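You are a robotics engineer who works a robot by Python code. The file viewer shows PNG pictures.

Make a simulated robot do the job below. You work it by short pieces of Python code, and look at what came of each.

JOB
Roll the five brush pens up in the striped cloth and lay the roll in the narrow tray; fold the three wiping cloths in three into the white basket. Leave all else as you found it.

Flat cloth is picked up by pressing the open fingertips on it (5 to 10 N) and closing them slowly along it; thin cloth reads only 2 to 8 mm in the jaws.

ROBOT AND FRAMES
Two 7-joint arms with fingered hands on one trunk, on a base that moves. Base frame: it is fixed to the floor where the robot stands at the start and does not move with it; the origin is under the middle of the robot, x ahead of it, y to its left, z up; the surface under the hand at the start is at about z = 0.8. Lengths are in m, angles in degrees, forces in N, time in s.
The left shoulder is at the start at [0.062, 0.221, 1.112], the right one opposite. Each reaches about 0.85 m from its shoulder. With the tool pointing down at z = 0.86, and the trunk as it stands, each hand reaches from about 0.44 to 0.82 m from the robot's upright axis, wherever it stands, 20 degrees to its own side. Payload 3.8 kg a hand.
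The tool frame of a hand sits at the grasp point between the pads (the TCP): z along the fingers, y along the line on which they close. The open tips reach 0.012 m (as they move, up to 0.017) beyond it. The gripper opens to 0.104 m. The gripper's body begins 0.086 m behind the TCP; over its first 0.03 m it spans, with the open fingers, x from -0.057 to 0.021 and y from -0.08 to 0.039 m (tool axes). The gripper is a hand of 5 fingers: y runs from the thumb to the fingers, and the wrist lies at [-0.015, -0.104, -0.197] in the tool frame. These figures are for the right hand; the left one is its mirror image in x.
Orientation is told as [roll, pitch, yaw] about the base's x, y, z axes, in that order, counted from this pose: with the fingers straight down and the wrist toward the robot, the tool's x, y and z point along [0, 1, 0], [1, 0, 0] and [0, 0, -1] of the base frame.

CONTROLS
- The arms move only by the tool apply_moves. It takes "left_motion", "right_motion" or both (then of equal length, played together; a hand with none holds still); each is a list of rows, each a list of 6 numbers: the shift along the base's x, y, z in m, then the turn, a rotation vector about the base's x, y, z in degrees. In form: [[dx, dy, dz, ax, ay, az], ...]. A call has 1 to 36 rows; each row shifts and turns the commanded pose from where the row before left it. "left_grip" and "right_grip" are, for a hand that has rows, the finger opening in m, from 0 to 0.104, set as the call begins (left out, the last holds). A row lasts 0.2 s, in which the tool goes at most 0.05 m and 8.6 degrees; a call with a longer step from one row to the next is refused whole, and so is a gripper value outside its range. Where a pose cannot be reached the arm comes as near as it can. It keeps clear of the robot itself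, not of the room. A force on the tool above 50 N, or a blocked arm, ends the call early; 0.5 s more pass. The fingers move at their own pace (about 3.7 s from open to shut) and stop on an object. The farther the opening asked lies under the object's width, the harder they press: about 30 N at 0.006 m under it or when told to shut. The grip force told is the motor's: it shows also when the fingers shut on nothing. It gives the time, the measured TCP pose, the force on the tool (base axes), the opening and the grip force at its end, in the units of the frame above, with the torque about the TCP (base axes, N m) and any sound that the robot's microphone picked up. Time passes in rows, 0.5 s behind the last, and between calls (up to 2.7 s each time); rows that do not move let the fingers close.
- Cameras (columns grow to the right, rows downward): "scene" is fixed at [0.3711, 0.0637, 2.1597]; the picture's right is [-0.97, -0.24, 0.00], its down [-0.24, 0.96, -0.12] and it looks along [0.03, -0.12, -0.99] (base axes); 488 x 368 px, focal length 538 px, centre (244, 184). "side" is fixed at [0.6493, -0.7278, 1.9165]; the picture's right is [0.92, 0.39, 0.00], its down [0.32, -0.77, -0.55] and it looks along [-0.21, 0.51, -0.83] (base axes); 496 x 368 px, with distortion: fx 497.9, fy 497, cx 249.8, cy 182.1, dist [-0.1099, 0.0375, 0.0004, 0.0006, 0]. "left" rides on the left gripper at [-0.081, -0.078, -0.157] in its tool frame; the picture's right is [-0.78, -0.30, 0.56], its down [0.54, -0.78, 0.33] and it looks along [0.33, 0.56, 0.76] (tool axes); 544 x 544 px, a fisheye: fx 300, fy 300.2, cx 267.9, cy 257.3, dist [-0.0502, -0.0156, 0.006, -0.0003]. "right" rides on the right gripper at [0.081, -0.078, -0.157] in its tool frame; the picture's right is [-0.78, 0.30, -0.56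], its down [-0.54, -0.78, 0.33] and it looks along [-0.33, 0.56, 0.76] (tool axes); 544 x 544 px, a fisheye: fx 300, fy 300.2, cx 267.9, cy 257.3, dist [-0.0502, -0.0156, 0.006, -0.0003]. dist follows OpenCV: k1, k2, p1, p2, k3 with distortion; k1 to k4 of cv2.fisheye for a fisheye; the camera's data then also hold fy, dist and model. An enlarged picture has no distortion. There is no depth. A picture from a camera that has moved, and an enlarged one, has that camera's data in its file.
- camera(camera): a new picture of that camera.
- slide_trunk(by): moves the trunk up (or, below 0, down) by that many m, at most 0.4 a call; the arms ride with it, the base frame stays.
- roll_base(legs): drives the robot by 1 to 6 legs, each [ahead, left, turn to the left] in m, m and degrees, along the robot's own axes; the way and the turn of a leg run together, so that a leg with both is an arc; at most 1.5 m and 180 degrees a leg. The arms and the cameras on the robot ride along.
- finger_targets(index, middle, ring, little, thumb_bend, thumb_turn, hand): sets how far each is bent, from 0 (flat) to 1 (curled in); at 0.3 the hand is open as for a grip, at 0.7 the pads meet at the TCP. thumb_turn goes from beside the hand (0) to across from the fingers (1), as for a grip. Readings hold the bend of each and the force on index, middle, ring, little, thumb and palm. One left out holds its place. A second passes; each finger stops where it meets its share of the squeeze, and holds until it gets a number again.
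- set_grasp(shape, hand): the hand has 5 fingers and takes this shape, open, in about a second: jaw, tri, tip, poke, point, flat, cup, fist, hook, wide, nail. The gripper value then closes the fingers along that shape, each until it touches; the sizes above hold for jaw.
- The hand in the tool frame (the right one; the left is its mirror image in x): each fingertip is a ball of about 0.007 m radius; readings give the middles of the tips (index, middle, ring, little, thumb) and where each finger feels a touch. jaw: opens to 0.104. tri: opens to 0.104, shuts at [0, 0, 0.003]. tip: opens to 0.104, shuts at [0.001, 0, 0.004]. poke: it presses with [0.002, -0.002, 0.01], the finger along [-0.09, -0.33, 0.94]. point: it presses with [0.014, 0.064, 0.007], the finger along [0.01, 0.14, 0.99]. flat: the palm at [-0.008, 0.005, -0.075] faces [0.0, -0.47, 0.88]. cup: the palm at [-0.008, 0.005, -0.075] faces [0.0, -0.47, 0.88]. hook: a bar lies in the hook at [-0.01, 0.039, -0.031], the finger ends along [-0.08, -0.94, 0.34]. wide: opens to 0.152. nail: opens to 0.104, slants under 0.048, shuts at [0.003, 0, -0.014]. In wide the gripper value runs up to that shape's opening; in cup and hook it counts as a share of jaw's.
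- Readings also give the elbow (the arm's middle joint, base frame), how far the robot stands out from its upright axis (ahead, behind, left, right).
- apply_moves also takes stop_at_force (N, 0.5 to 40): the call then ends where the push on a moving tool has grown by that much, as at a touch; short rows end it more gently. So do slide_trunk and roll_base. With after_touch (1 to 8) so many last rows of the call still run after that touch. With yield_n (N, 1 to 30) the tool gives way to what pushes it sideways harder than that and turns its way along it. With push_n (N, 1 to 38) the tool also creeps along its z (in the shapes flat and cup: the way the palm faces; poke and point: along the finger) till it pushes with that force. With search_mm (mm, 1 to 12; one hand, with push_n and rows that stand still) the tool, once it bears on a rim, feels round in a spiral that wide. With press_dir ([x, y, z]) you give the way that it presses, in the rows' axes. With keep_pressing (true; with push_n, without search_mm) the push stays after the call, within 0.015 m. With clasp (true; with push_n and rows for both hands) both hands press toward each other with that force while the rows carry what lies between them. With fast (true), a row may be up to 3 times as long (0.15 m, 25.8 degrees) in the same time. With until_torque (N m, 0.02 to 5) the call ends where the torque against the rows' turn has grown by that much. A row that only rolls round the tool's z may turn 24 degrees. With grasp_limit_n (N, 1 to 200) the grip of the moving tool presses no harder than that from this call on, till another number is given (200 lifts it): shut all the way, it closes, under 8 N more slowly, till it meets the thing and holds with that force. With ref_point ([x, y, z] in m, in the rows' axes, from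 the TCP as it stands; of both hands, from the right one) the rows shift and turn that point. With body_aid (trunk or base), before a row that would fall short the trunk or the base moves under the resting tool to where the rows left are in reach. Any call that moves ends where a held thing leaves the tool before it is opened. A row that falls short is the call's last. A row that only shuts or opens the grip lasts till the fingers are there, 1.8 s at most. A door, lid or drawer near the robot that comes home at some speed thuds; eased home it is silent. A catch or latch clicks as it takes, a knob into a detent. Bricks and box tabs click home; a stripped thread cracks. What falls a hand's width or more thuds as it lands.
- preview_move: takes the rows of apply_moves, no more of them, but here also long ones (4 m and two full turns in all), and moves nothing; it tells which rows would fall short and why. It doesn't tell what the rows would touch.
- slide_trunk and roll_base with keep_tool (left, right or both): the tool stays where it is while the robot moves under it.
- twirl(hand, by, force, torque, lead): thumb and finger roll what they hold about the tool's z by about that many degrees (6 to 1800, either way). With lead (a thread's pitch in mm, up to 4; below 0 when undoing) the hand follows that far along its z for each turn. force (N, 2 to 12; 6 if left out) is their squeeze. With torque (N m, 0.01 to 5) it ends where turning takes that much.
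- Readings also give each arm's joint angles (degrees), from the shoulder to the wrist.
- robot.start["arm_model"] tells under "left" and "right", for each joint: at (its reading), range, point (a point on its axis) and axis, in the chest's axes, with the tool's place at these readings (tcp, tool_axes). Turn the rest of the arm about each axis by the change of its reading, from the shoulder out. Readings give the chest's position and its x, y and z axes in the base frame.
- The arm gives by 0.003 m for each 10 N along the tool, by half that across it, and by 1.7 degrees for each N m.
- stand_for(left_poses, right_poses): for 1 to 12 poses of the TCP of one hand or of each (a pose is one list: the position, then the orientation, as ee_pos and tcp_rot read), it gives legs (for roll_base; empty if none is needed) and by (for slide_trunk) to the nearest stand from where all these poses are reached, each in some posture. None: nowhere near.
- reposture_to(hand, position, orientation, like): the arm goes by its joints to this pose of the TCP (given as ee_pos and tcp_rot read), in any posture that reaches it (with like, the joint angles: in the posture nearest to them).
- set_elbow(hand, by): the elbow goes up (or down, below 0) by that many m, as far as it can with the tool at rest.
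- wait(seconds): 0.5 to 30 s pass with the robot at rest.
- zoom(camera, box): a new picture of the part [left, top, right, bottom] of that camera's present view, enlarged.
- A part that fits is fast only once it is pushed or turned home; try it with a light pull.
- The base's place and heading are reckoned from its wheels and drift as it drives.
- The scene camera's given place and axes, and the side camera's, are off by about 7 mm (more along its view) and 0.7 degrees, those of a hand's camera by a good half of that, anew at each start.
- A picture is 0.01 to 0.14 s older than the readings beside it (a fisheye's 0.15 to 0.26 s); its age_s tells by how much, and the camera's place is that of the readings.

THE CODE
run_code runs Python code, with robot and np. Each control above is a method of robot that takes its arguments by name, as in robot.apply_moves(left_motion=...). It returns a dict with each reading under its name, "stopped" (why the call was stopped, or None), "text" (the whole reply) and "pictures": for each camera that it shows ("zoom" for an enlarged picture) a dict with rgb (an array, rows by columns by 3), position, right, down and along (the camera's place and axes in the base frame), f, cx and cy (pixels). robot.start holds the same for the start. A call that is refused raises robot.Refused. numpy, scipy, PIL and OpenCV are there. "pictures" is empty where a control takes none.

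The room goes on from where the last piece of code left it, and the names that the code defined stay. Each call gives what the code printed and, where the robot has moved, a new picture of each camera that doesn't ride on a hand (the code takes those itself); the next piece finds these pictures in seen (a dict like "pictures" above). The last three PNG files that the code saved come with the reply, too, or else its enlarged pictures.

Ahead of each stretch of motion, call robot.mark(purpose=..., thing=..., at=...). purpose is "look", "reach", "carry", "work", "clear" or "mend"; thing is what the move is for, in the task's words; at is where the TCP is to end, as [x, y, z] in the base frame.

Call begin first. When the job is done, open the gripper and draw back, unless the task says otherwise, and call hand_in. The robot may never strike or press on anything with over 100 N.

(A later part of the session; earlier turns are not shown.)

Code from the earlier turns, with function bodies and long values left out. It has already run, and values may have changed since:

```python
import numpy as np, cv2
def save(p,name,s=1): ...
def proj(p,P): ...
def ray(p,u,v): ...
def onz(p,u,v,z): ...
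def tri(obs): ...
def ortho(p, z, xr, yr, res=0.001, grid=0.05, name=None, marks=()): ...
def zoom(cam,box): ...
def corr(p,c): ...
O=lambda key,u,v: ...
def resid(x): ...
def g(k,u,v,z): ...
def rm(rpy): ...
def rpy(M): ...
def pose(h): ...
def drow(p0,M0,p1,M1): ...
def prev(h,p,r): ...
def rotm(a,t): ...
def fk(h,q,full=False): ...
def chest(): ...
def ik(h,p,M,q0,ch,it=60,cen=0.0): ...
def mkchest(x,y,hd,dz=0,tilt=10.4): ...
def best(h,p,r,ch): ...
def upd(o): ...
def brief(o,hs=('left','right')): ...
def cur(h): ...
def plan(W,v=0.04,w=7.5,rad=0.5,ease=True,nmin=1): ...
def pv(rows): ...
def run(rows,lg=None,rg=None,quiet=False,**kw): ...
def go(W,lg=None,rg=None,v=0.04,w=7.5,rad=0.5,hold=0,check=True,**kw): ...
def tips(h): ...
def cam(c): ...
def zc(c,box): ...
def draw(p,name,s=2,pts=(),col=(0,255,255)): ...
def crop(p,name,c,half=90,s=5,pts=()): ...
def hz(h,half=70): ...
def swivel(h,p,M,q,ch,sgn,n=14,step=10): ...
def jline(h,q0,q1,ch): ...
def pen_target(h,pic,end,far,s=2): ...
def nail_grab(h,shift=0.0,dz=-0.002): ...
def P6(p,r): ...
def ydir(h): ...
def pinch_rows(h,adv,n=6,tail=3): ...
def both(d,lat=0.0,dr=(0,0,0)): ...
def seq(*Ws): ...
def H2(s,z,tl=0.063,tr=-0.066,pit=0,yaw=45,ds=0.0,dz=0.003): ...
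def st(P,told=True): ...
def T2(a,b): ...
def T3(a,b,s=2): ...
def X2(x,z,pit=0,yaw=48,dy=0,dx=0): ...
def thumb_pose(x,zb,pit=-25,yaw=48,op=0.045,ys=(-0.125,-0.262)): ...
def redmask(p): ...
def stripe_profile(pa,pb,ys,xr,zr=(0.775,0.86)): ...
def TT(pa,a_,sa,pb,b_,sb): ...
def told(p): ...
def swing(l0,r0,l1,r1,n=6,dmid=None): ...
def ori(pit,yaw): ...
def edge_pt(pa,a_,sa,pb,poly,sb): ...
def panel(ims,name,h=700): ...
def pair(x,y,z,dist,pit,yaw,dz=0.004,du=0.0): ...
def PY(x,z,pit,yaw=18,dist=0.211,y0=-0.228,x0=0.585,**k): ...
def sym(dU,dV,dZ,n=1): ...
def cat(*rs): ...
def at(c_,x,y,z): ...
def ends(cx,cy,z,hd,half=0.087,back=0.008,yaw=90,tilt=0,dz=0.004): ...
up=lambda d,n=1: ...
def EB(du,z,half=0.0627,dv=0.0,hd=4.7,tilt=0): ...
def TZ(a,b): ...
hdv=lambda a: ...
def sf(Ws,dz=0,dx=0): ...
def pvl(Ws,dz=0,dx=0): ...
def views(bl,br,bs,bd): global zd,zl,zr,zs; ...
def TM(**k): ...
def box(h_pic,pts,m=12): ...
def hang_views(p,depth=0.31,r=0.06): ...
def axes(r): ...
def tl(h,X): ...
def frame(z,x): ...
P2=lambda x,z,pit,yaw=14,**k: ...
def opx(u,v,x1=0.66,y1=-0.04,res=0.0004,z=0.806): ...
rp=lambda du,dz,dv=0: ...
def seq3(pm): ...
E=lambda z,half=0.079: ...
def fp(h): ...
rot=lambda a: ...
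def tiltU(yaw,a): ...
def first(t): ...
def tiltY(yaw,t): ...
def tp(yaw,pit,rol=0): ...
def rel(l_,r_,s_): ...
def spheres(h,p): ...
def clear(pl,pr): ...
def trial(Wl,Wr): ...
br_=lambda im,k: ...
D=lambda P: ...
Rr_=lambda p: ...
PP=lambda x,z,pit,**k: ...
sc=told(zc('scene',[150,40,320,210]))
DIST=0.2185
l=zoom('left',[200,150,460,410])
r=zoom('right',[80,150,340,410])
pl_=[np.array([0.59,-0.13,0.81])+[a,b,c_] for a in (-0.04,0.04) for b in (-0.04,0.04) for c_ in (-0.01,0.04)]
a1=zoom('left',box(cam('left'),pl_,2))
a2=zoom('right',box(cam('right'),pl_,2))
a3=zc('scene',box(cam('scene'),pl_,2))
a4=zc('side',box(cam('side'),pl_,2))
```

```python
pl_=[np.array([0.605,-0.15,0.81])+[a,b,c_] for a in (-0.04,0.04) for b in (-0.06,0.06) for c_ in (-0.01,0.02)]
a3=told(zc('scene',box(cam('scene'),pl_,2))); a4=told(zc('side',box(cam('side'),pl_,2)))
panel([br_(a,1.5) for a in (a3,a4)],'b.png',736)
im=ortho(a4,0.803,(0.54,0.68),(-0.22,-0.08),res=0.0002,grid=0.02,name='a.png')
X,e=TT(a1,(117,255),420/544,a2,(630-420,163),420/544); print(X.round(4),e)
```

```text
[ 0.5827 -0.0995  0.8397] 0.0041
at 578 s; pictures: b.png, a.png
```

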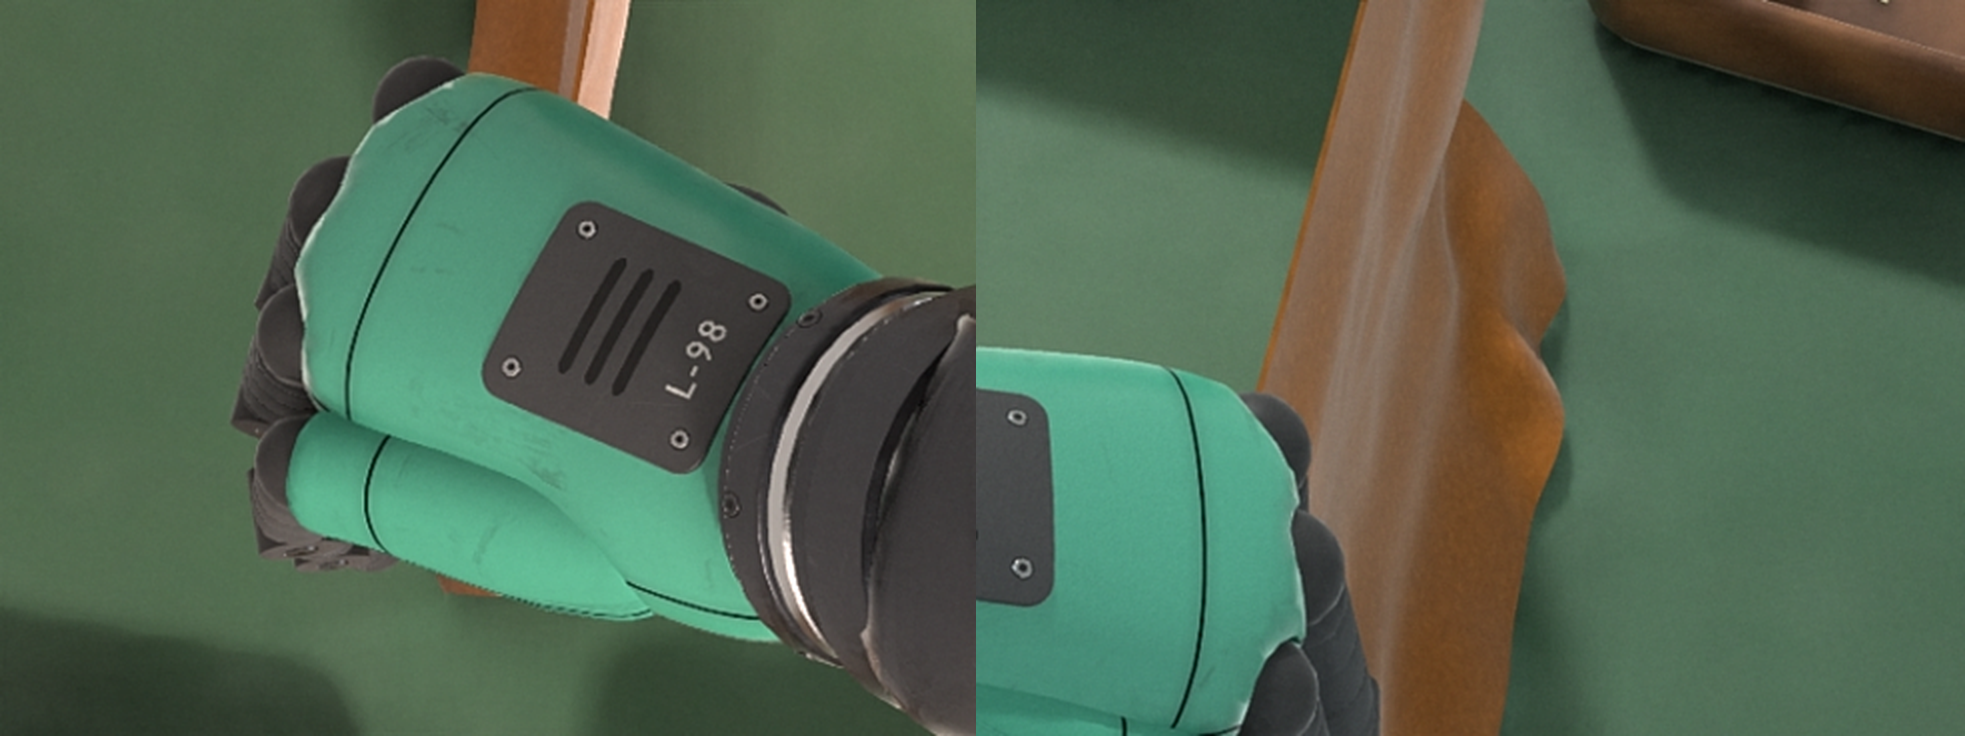

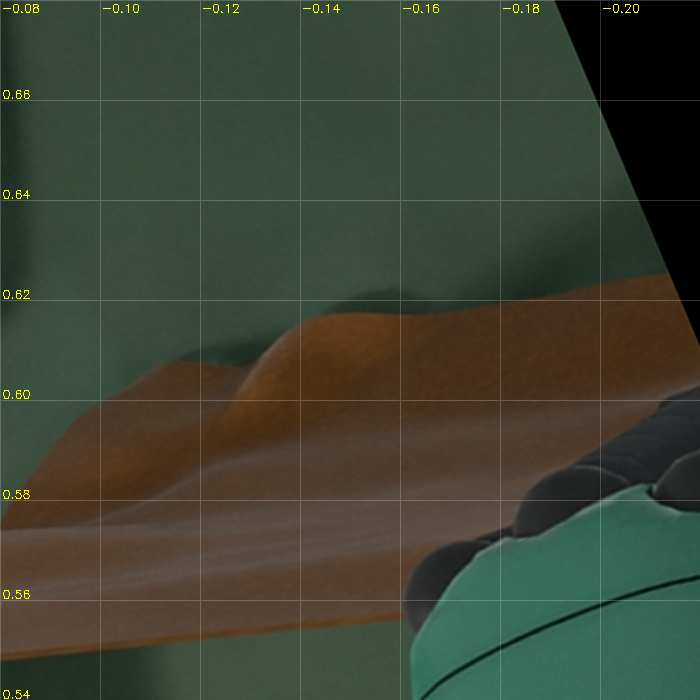

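```python
o=go(seq(PP(0.535,0.99,-14),PP(0.422,0.868,-5)),v=0.022,hold=1)
sc=told(zc('scene',[150,40,320,210]))
im=ortho(sc,0.803,(0.36,0.66),(-0.41,-0.06),res=0.0004,grid=0.02,name='b.png')
sd=told(zc('side',[215,195,335,335])); panel([br_(sd,1.3)],'a.png',900)
```

```text
preview 13 rows: every row is in reach
t 580.5 stopped: None
  left p [0.4128, -0.1369, 0.8717] r [1.8, -5.1, -13.4] F [0.5, -1.0, -1.0] gap 0.0 gf 17.9 ff [0.1, 0.0, 0.0, 0.0, 0.0, 0.1] q [111.6, 40.0, -126.2, 135.4, 31.2, -63.2, 98.1]
  right p [0.4301, -0.3558, 0.867] r [-1.7, -4.9, 22.6] F [-0.2, 0.8, -0.3] gap 0.0 gf 17.9 ff [0.0, 0.0, 0.1, 0.0, 0.0, 0.0] q [89.4, 75.2, -108.1, 140.7, 28.4, -55.0, 67.9]
  | left joints allow a turn about the tool's z of: [50.0, -90.0] / right joints allow a turn about the tool's z of: [100.0, -230.0]
at 581 s; pictures: scene, side, b.png, a.png
```

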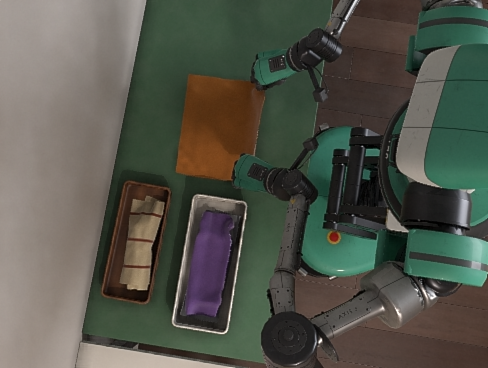

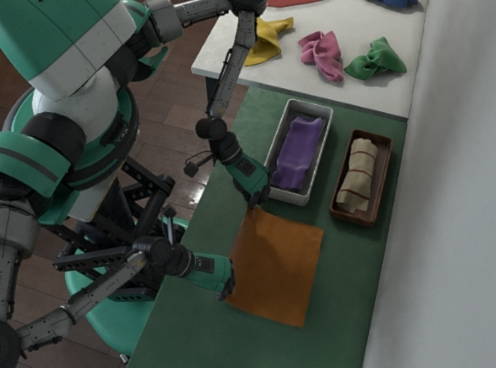

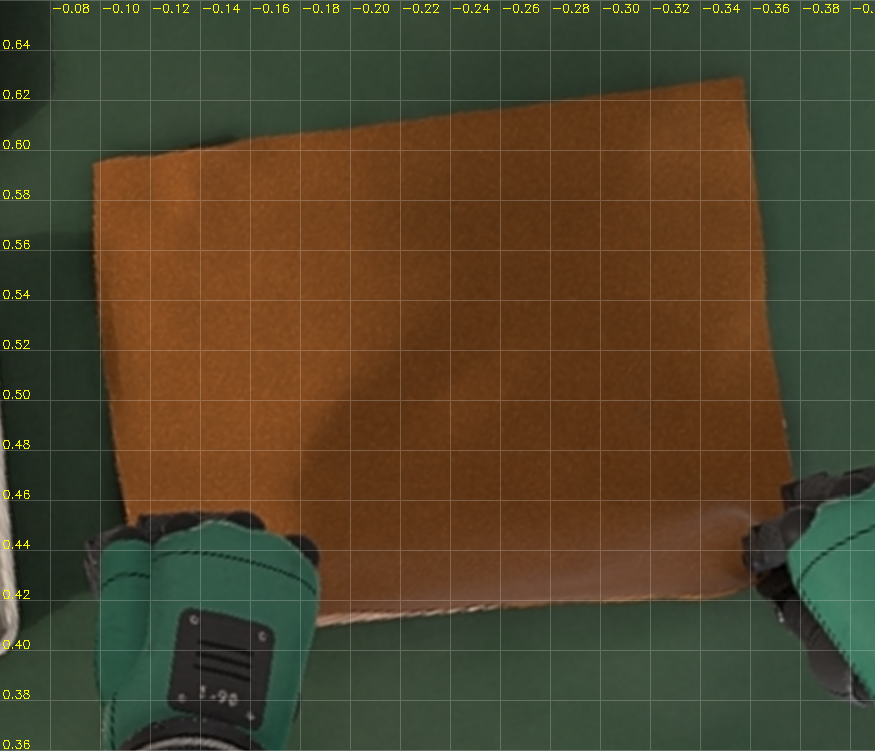

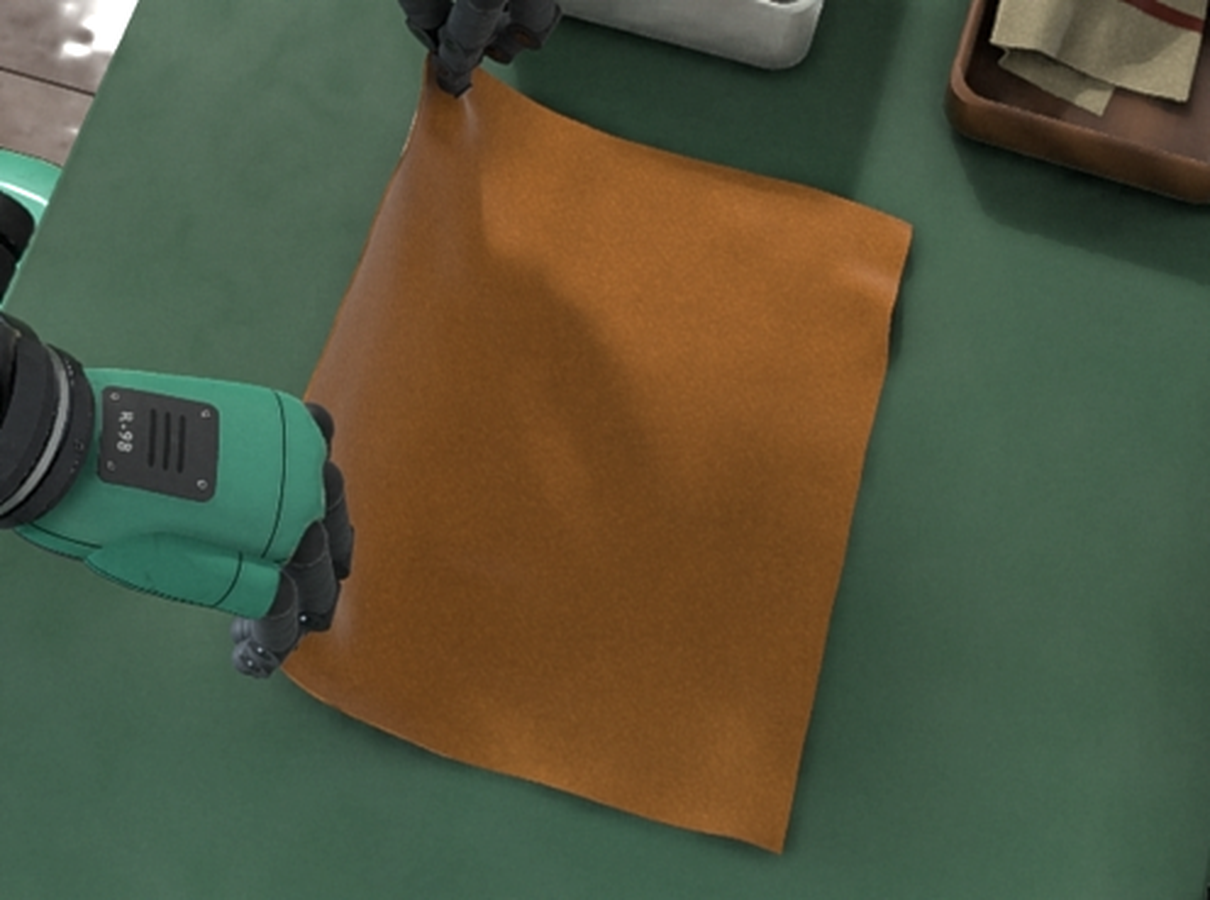

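```python
PP=lambda x,z,pit,**k:PY(x,z,pit,dist=DIST,**{'y0':-0.232,'du':-0.004,**k})
Ws=[PP(0.464,0.864,10,yaw=11),PP(0.487,0.845,22,yaw=5),PP(0.486,0.824,22,yaw=5)]
print([round(clear(w['left'],w['right']),3) for w in Ws])
robot.mark(purpose='work',thing='orange wiping cloth',at=[float(v) for v in Ws[-1]['right'][:3]])
o=go(seq(*Ws),v=0.016,w=5,hold=1)
sc=told(zc('scene',[150,40,320,210]))
im=ortho(sc,0.803,(0.36,0.66),(-0.41,-0.06),res=0.0004,grid=0.02,name='b.png')
l=zoom('left',[190,150,410,370]); r=zoom('right',[130,150,350,370]); panel([br_(l,1.4),br_(r,1.4)],'a.png',800)
```

```text
[np.float64(0.034), np.float64(0.015), np.float64(0.015)]
preview 10 rows: every row is in reach
t 582.7 stopped: None
  left p [0.4732, -0.1314, 0.8284] r [-2.2, 22.3, -1.0] F [0.3, -1.5, -1.1] gap 0.0 gf 18.1 ff [0.1, 0.1, 0.0, 0.1, 0.0, 0.0] q [105.0, 29.1, -120.3, 101.3, 77.5, -55.7, 72.6]
  right p [0.499, -0.3477, 0.8234] r [2.2, 22.2, 10.4] F [-0.4, 1.4, 0.2] gap 0.0 gf 17.8 ff [0.0, 0.0, 0.1, 0.1, 0.1, 0.0] q [89.9, 51.4, -103.1, 105.1, 69.5, -63.0, 55.3]
  | left joints allow a turn about the tool's z of: [140.0, -120.0] / right joints allow a turn about the tool's z of: [140.0, -140.0]
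at 583 s; pictures: scene, side, b.png, a.png
```

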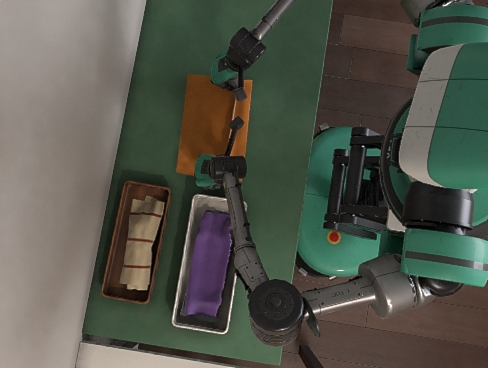

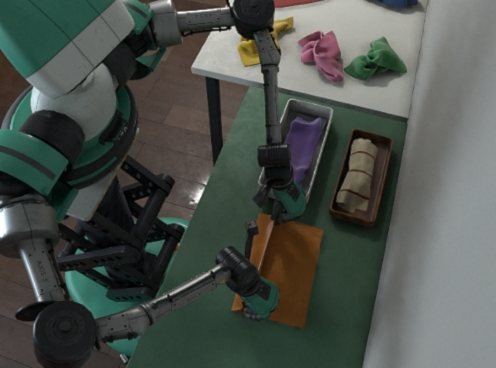

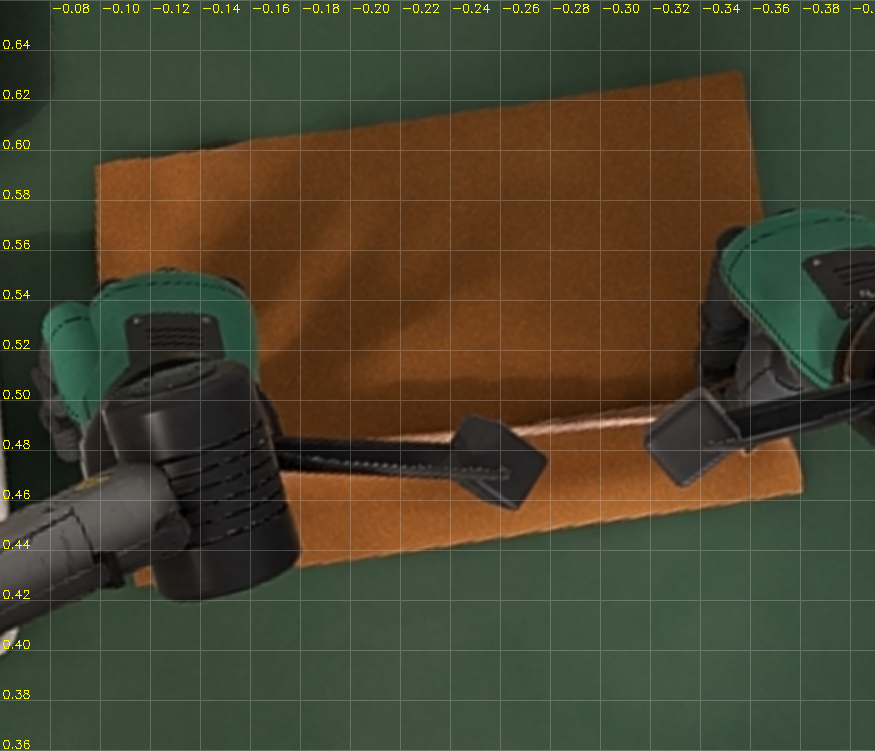

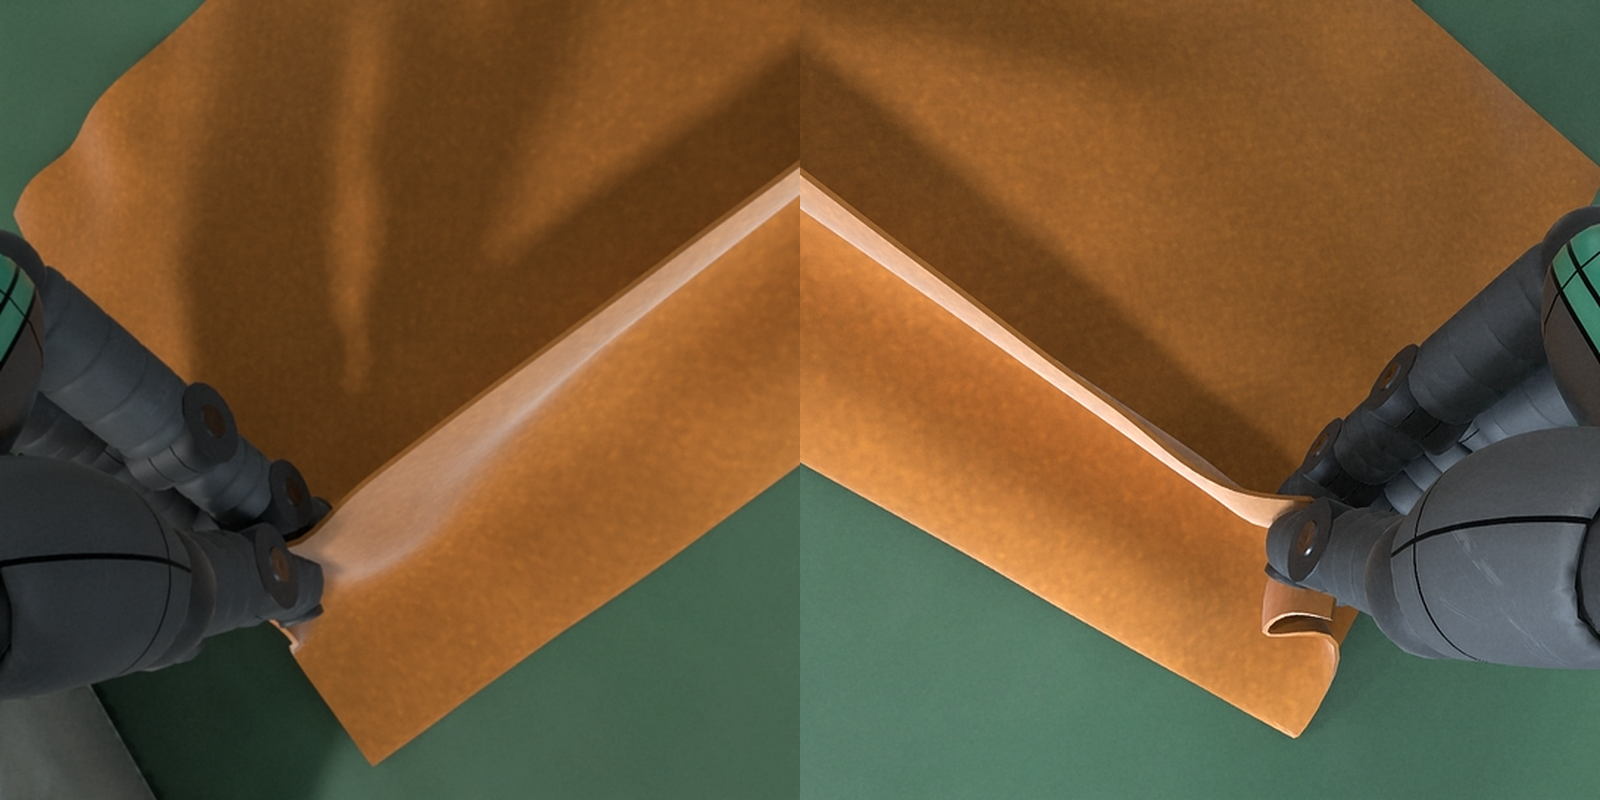

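```python
Ws=[PP(0.506,0.826,22,yaw=5),PP(0.529,0.832,18,yaw=6),PP(0.524,0.865,10,yaw=11)]
robot.mark(purpose='clear',thing='orange wiping cloth',at=[float(v) for v in Ws[-1]['right'][:3]])
rows,P=plan(seq(*Ws),0.009,5)
rows={h:[[0]*6]*1+rows[h] for h in rows}; assert pv(rows)
o=run(rows,lg=0.036,rg=0.036)
sc=told(zc('scene',[150,40,320,210]))
im=ortho(sc,0.805,(0.36,0.66),(-0.41,-0.06),res=0.0004,grid=0.02,name='b.png')
l=zoom('left',[190,170,430,410]); r=zoom('right',[110,170,350,410]); panel([br_(l,1.4),br_(r,1.4)],'a.png',800)
```

```text
preview 11 rows: every row is in reach
t 586.2 stopped: None
  left p [0.5113, -0.1284, 0.8684] r [-1.9, 9.8, -6.4] F [0.3, 0.4, -1.2] gap 0.0374 gf 0.1 ff [0.0, 0.0, 0.0, 0.1, 0.0, 0.0] q [109.2, 32.3, -120.1, 105.5, 66.4, -52.0, 74.0]
  right p [0.5367, -0.3464, 0.8648] r [2.0, 9.9, 15.7] F [-0.3, -0.6, -0.5] gap 0.0347 gf 0.1 ff [0.1, 0.1, 0.0, 0.0, 0.1, 0.1] q [91.5, 55.3, -100.1, 108.8, 62.2, -57.8, 52.3]
  | left joints allow a turn about the tool's z of: [150.0, -140.0] / right joints allow a turn about the tool's z of: [150.0, -180.0]
at 586 s; pictures: scene, side, b.png, a.png
```

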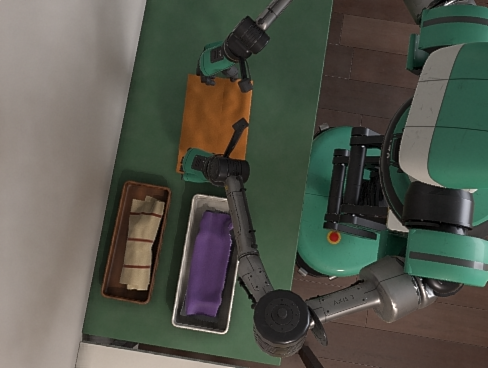

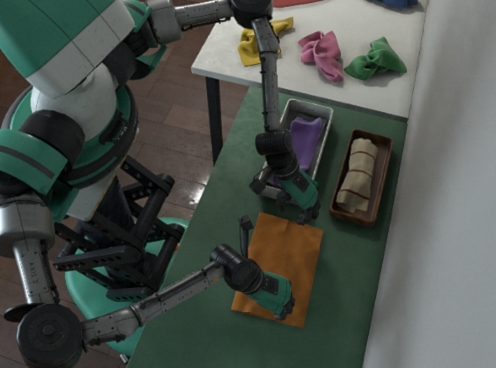

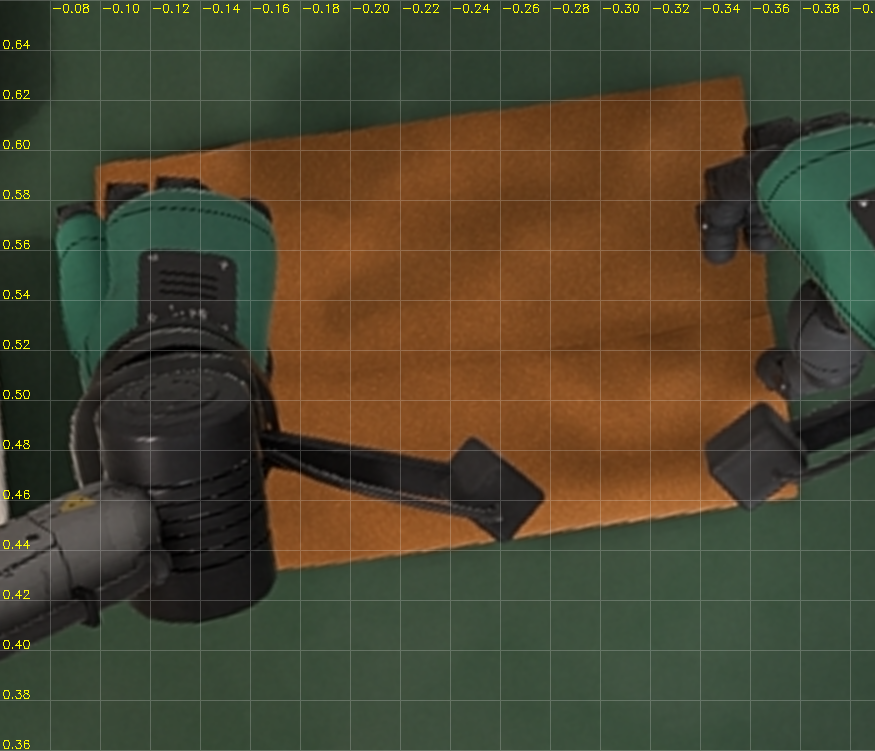

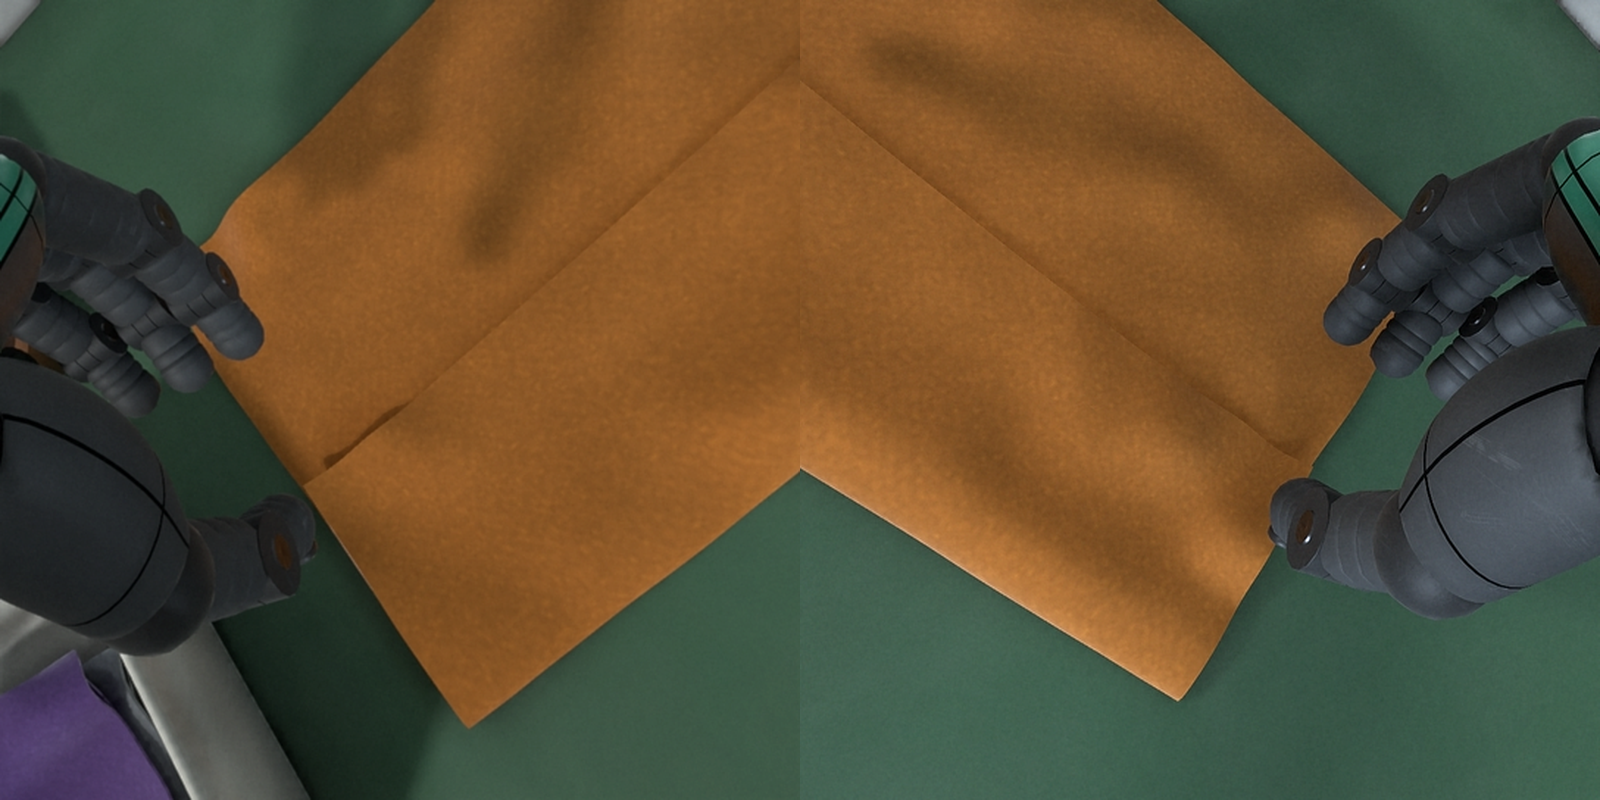

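```python
s8=800/544
AL=[onz(l,u/s8,v/s8,0.808).round(4) for u,v in [(470,727),(640,596),(799,470)]]; FL=onz(l,305/s8,485/s8,0.806).round(4)
AR=[onz(r,(u-800)/s8,v/s8,0.806).round(4) for u,v in [(1180,700),(990,582),(801,468)]]; FR=onz(r,(1312-800)/s8,468/s8,0.804).round(4)
print(AL,FL); print(AR,FR)
print([onz(sc,u,v,0.806).round(4) for u,v in [(0,0)]][:0])
D2=0.175
def P2(x,z,pit,yaw=17,dist=None,yc=-0.2435,xc=0.46,du=-0.005): return pair(x,yc+(x-xc)*np.tan(np.radians(6.5)),z,D2 if dist is None else dist,pit,yaw,du=du)
Ws=[P2(0.463,0.85,0),P2(0.463,0.811,0),P2(0.471,0.811,0),P2(0.511,0.86,62),P2(0.514,0.84,62),P2(0.543,0.836,57),P2(0.571,0.827,41),P2(0.576,0.8235,24),P2(0.62,0.816,10)]
print(Ws[1]); print([round(clear(w['left'],w['right']),3) for w in Ws]); print(pvl(Ws).split('\n')[0])
print('purple ref',round(clear(*pair(0.5,-0.23,0.85,0.17,0,11).values()),3),round(clear(*pair(0.5,-0.23,0.85,0.17,0,17).values()),3))
```

```text
[array([ 0.4289, -0.1166,  0.808 ]), array([ 0.4352, -0.1721,  0.808 ]), array([ 0.4412, -0.2191,  0.808 ])] [ 0.5047 -0.1095  0.806 ]
[array([ 0.4717, -0.3799,  0.806 ]), array([ 0.463 , -0.3207,  0.806 ]), array([ 0.4549, -0.2701,  0.806 ])] [ 0.5432 -0.3695  0.804 ]
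[]
{'left': array([  0.451 ,  -0.1563,   0.815 ,   0.    ,   0.    , -12.4   ]), 'right': array([ 0.475, -0.33 ,  0.811,  0.   ,  0.   , 21.6  ])}
[np.float64(0.011), np.float64(0.011), np.float64(0.011), np.float64(0.011), np.float64(0.011), np.float64(0.011), np.float64(0.011), np.float64(0.011), np.float64(0.011)]
every row is in reach
purple ref -0.015 0.005
at 586 s; pictures: scene, side
```

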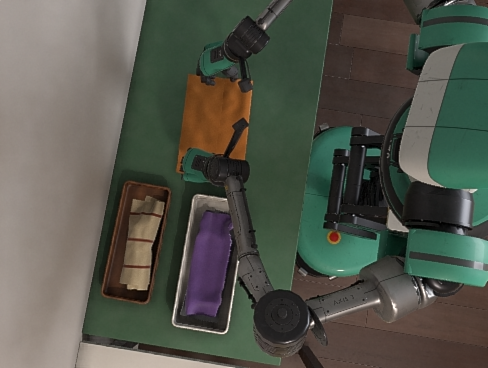

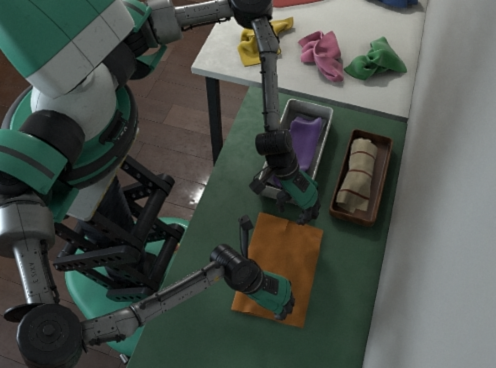

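```python
def P2(x,z,pit,yaw=17,dist=None,yc=-0.246,xc=0.46,du=-0.0075): return pair(x,yc+(x-xc)*np.tan(np.radians(6.5)),z,D2 if dist is None else dist,pit,yaw,du=du)
Wt=P2(0.467,0.813,0); print(Wt)
robot.mark(purpose='reach',thing='orange wiping cloth',at=[float(v) for v in Wt['right'][:3]])
Ws=[P2(0.473,0.858,2,dist=0.182),P2(0.467,0.823,0)]
rows,P=plan(seq(*Ws),0.02,6); print(min(clear(a,b) for a,b in zip(P['left'],P['right'])))
o=go(seq(*Ws),lg=0.04,rg=0.04,v=0.02,w=6)
l=hz('left',70); r=hz('right',70); panel([br_(l,1.3),br_(r,1.3)],'a.png',800)
print(tips('left').round(4),tips('right').round(4))
```

```text
{'left': array([  0.4525,  -0.1586,   0.817 ,   0.    ,   0.    , -12.4   ]), 'right': array([ 0.4815, -0.3318,  0.813 ,  0.    ,  0.    , 21.6   ])}
0.011498105176827807
preview 6 rows: every row is in reach
t 587.9 stopped: None
  left p [0.4525, -0.1588, 0.8276] r [-0.2, -0.1, -12.2] F [0.2, 0.3, -1.1] gap 0.0406 gf 0.1 ff [0.1, 0.0, 0.0, 0.1, 0.0, 0.1] q [103.3, 32.4, -123.5, 119.6, 36.3, -56.2, 94.5]
  right p [0.4805, -0.3312, 0.8234] r [0.3, 0.0, 21.5] F [-0.1, -0.3, -0.1] gap 0.0382 gf 0.1 ff [0.0, 0.0, 0.0, 0.0, 0.1, 0.0] q [83.8, 61.4, -104.4, 123.3, 34.9, -51.7, 66.4]
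  | left joints allow a turn about the tool's z of: [40.0, -110.0] / right joints allow a turn about the tool's z of: [120.0, -30.0]
[[ 0.4775 -0.1701  0.8234]
 [ 0.4814 -0.154   0.8239]
 [ 0.4861 -0.1374  0.8274]
 [ 0.4915 -0.1231  0.8398]
 [ 0.4254 -0.1531  0.8258]] [[ 0.5041 -0.3161  0.8193]
 [ 0.5097 -0.3311  0.8198]
 [ 0.5162 -0.3467  0.8235]
 [ 0.5234 -0.3604  0.835 ]
 [ 0.4548 -0.3407  0.8199]]
at 588 s; pictures: scene, side, a.png
```

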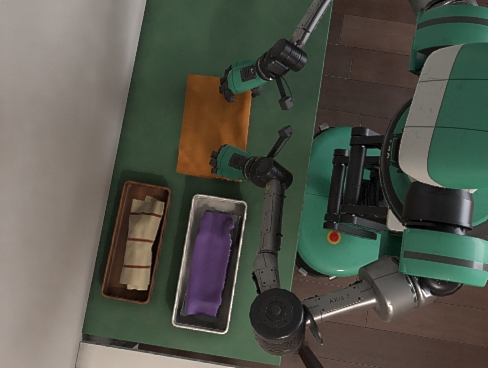

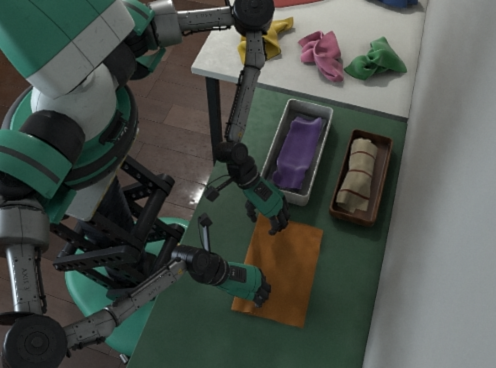

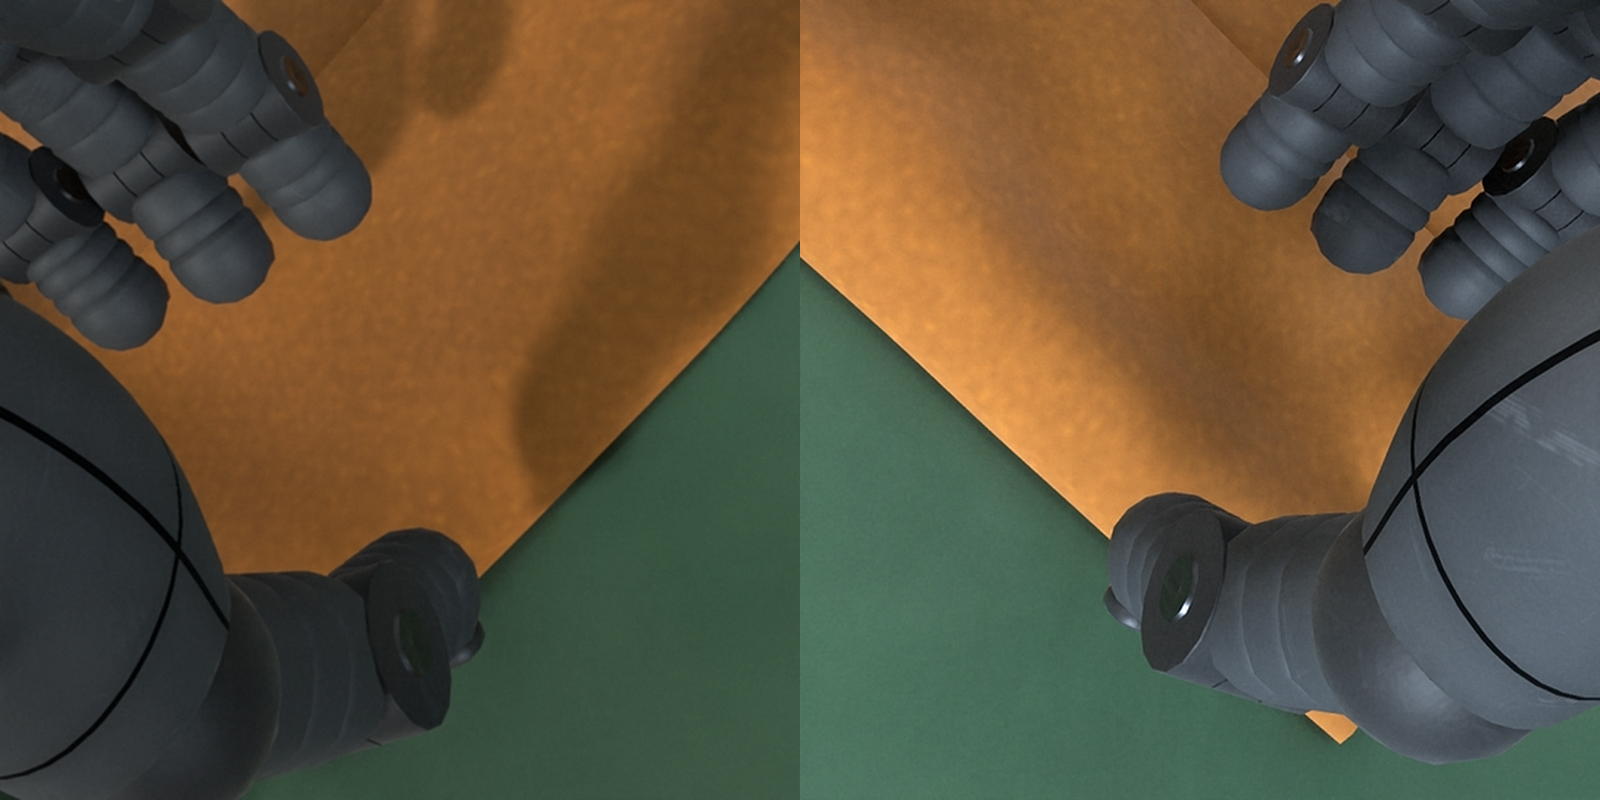

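```python
for h,pic,px,th,off in (('left',l,[(485,573),(640,415),(799,243)],(420,588),0),('right',r,[(1108,538),(950,395),(1340,742)],(1168,552),800)):
    T=tips(h); zc_=0.810 if h=='left' else 0.806
    Pp=np.array([onz(pic,(u-off)/s8,v/s8,zc_) for u,v in px]); seen_t=onz(pic,(th[0]-off)/s8,th[1]/s8,T[4][2])
    k=np.polyfit(Pp[:,1],Pp[:,0],1); print(h,Pp.round(4),'apex at thumb',np.polyval(k,T[4][1]).round(4),'thumb told',T[4].round(4),'seen',seen_t.round(4))
```

```text
left [[ 0.4287 -0.1543  0.81  ]
 [ 0.431  -0.1815  0.81  ]
 [ 0.4341 -0.2089  0.81  ]] apex at thumb 0.4285 thumb told [ 0.4254 -0.1531  0.8258] seen [ 0.4261 -0.1526  0.8258]
right [[ 0.4603 -0.3369  0.806 ]
 [ 0.4565 -0.3106  0.806 ]
 [ 0.4668 -0.3778  0.806 ]] apex at thumb 0.4611 thumb told [ 0.4548 -0.3407  0.8199] seen [ 0.4583 -0.3392  0.8199]
at 588 s; pictures: none, as the robot has not moved
```

```python
o=go(seq(P2(0.462,0.8115,0)),v=0.008)
o=run(sym(0,0,-0.0008,2),push_n=6)
o=run({h:pinch_rows(h,0.008,7,5) for h in ('left','right')},lg=0.0,rg=0.0,push_n=6,grasp_limit_n=18)
l=zoom('left',[190,200,410,420]); r=zoom('right',[130,200,350,420]); panel([br_(l,1.3),br_(r,1.3)],'a.png',800)
sc=told(zc('scene',[150,40,320,210]))
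im=ortho(sc,0.803,(0.36,0.66),(-0.41,-0.06),res=0.0004,grid=0.02,name='b.png')
```

```text
preview 3 rows: every row is in reach
t 588.9 stopped: None
  left p [0.4477, -0.1585, 0.8152] r [0.2, 0.2, -12.8] F [0.1, 0.4, -1.3] gap 0.0406 gf 0.0 ff [0.0, 0.0, 0.1, 0.0, 0.0, 0.1] q [101.6, 31.9, -124.0, 119.2, 34.4, -56.3, 94.9]
  right p [0.4776, -0.3325, 0.812] r [-0.3, -0.1, 21.5] F [-0.2, -0.2, 1.2] gap 0.0382 gf 0.1 ff [0.0, 0.0, 0.0, 0.0, 0.0, 0.0] q [82.2, 61.0, -104.8, 122.9, 32.3, -51.6, 67.5]
  | left joints allow a turn about the tool's z of: [40.0, -110.0] / right joints allow a turn about the tool's z of: [120.0, -30.0]
t 589.8 stopped: None
  left p [0.4485, -0.1592, 0.8122] r [0.1, -0.4, -12.7] F [0.5, 1.3, 6.8] gap 0.041 gf 0.0 ff [0.0, 0.0, 0.1, 0.0, 0.0, 0.0] q [100.7, 31.8, -124.0, 118.7, 33.0, -56.3, 95.5]
  right p [0.4776, -0.3324, 0.8111] r [-0.3, -0.4, 21.4] F [0.4, -0.5, 5.8] gap 0.039 gf 0.0 ff [0.0, 0.1, 0.0, 0.0, 0.2, 0.1] q [81.8, 61.0, -104.7, 122.7, 31.6, -51.4, 67.9]
  | left joints allow a turn about the tool's z of: [50.0, -110.0] / right joints allow a turn about the tool's z of: [120.0, -30.0]
t 592.4 stopped: None
  left p [0.4541, -0.1618, 0.8121] r [0.1, 0.0, -12.9] F [-0.5, 0.8, 5.7] gap 0.0 gf 17.8 ff [0.0, 0.0, 0.0, 0.0, 0.1, 0.0] q [100.7, 31.2, -123.5, 117.2, 34.5, -55.5, 94.3]
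  right p [0.4841, -0.3294, 0.8133] r [-0.2, -0.3, 21.6] F [-1.1, -1.5, 6.5] gap 0.0 gf 17.4 ff [0.0, 0.0, 0.0, 0.1, 0.0, 0.1] q [82.2, 59.9, -104.2, 121.4, 33.1, -51.2, 66.9]
  | left joints allow a turn about the tool's z of: [40.0, -110.0] / right joints allow a turn about the tool's z of: [120.0, -30.0]
at 592 s; pictures: scene, side, a.png, b.png
```

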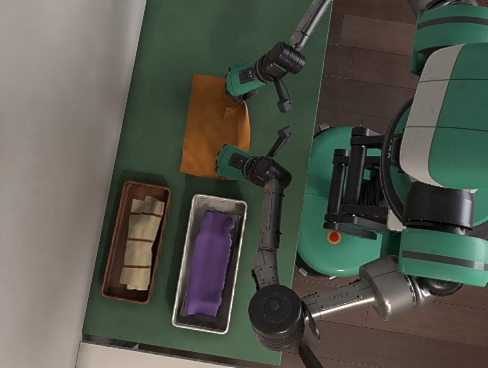

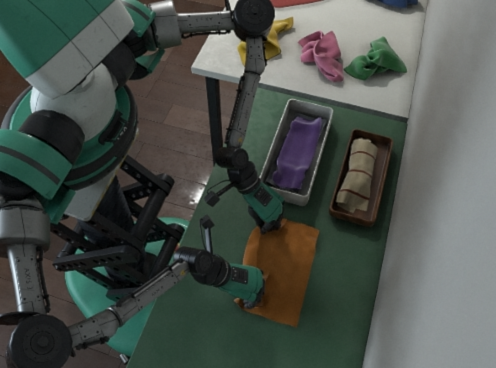

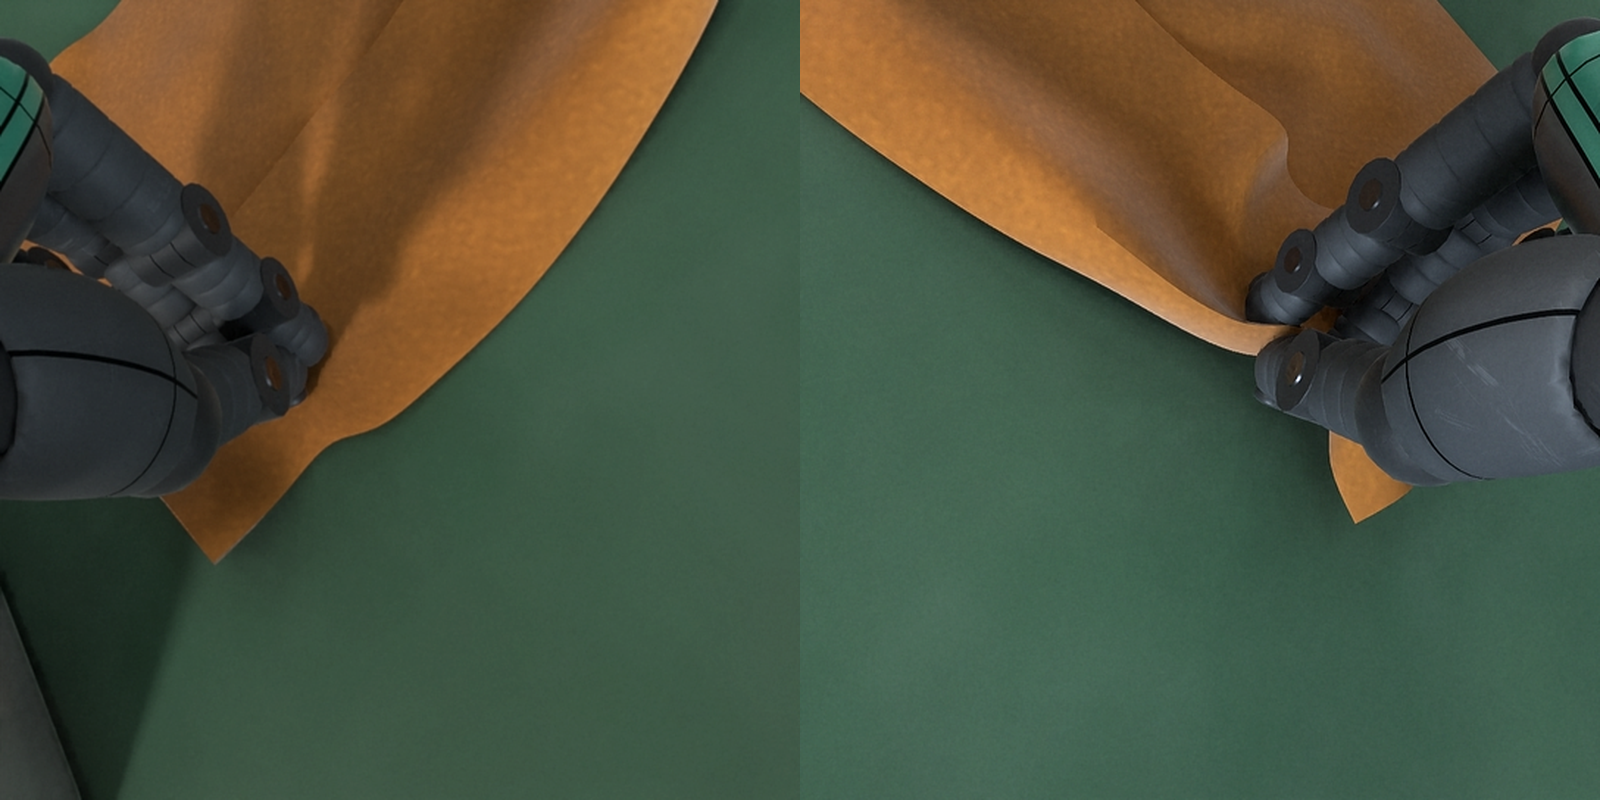

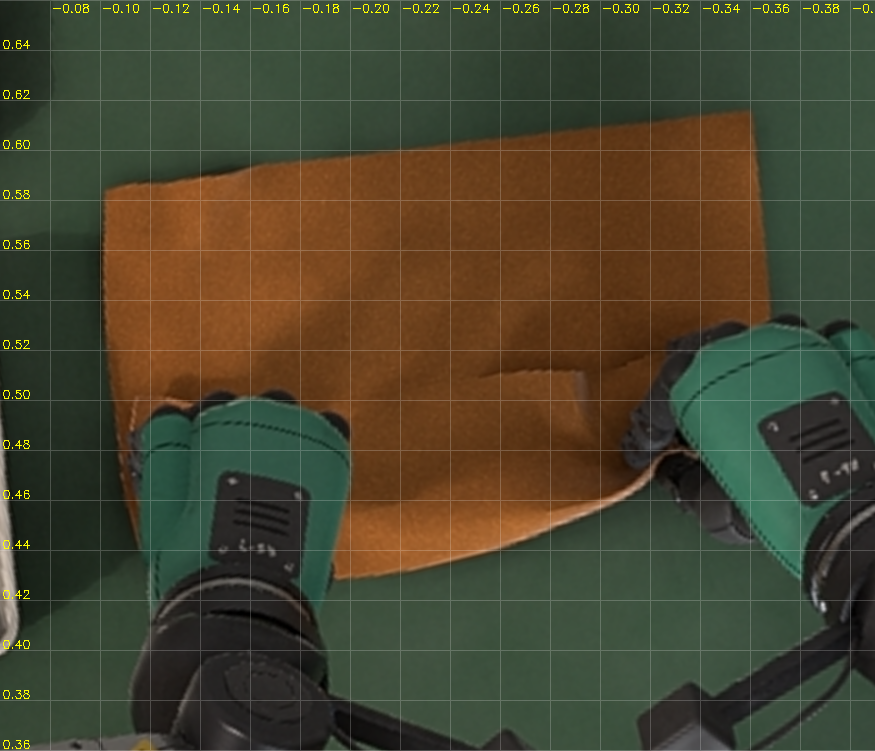

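```python
Pp=np.array([onz(l,u/s8,v/s8,0.810) for u,v in [(215,563),(290,483),(345,437),(410,405),(560,255)]]); print(Pp.round(4))
cl=cur('left')
xa=0.4215
RLn=ori(-8,-17); th_off=rm(RLn)@np.array([0,-0.0275,0.002]); print(th_off)
```

```text
[[ 0.429  -0.1247  0.81  ]
 [ 0.431  -0.1486  0.81  ]
 [ 0.4305 -0.164   0.81  ]
 [ 0.4264 -0.1789  0.81  ]
 [ 0.4288 -0.2193  0.81  ]]
[-0.0263  0.0059 -0.0056]
at 592 s; pictures: none, as the robot has not moved
```

```python
robot.mark(purpose='mend',thing='orange wiping cloth',at=[0.445,-0.162,0.811])
W={'left':[at(cl,cl[0],cl[1],0.834),np.r_[0.4445,-0.161,0.834,RLn],np.r_[0.4445,-0.161,0.8125,RLn]]}
rows,P=plan(W,0.0065,3,rad=0.35); print(len(rows['left']),min(clear(a,cur('right')) for a in P['left']))
assert pv(rows)
o=run(rows,lg=0.04)
o=run({'left':[[0,0,-0.001,0,0,0]]*2},push_n=5,press_dir=[0,0,-1])
print(tips('left').round(4))
l=hz('left',70); panel([br_(l,1.3)],'a.png',800)
```

```text
10 0.006572410243607215
preview 10 rows: every row is in reach
t 594.8 stopped: None
  left p [0.4447, -0.1612, 0.8154] r [2.4, -7.7, -12.4] F [-2.0, 0.9, 12.3] gap 0.0402 gf 0.1 ff [0.0, 0.0, 0.0, 0.0, 13.5, 0.1] q [98.2, 31.8, -124.7, 122.4, 20.8, -63.6, 102.0]
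  | left joints allow a turn about the tool's z of: [60.0, -100.0]
t 595.6 stopped: None
  left p [0.4453, -0.1605, 0.816] r [2.4, -7.6, -12.3] F [-0.7, 1.3, 9.5] gap 0.0398 gf 0.0 ff [0.0, 0.1, 0.0, 0.0, 10.8, 0.0] q [98.3, 31.9, -124.6, 122.5, 21.0, -63.6, 101.8]
  | left joints allow a turn about the tool's z of: [60.0, -100.0]
[[ 0.4701 -0.1717  0.8156]
 [ 0.4746 -0.1557  0.8166]
 [ 0.477  -0.1385  0.8213]
 [ 0.4824 -0.1249  0.8333]
 [ 0.4189 -0.1548  0.8092]]
at 596 s; pictures: scene, side, a.png
```

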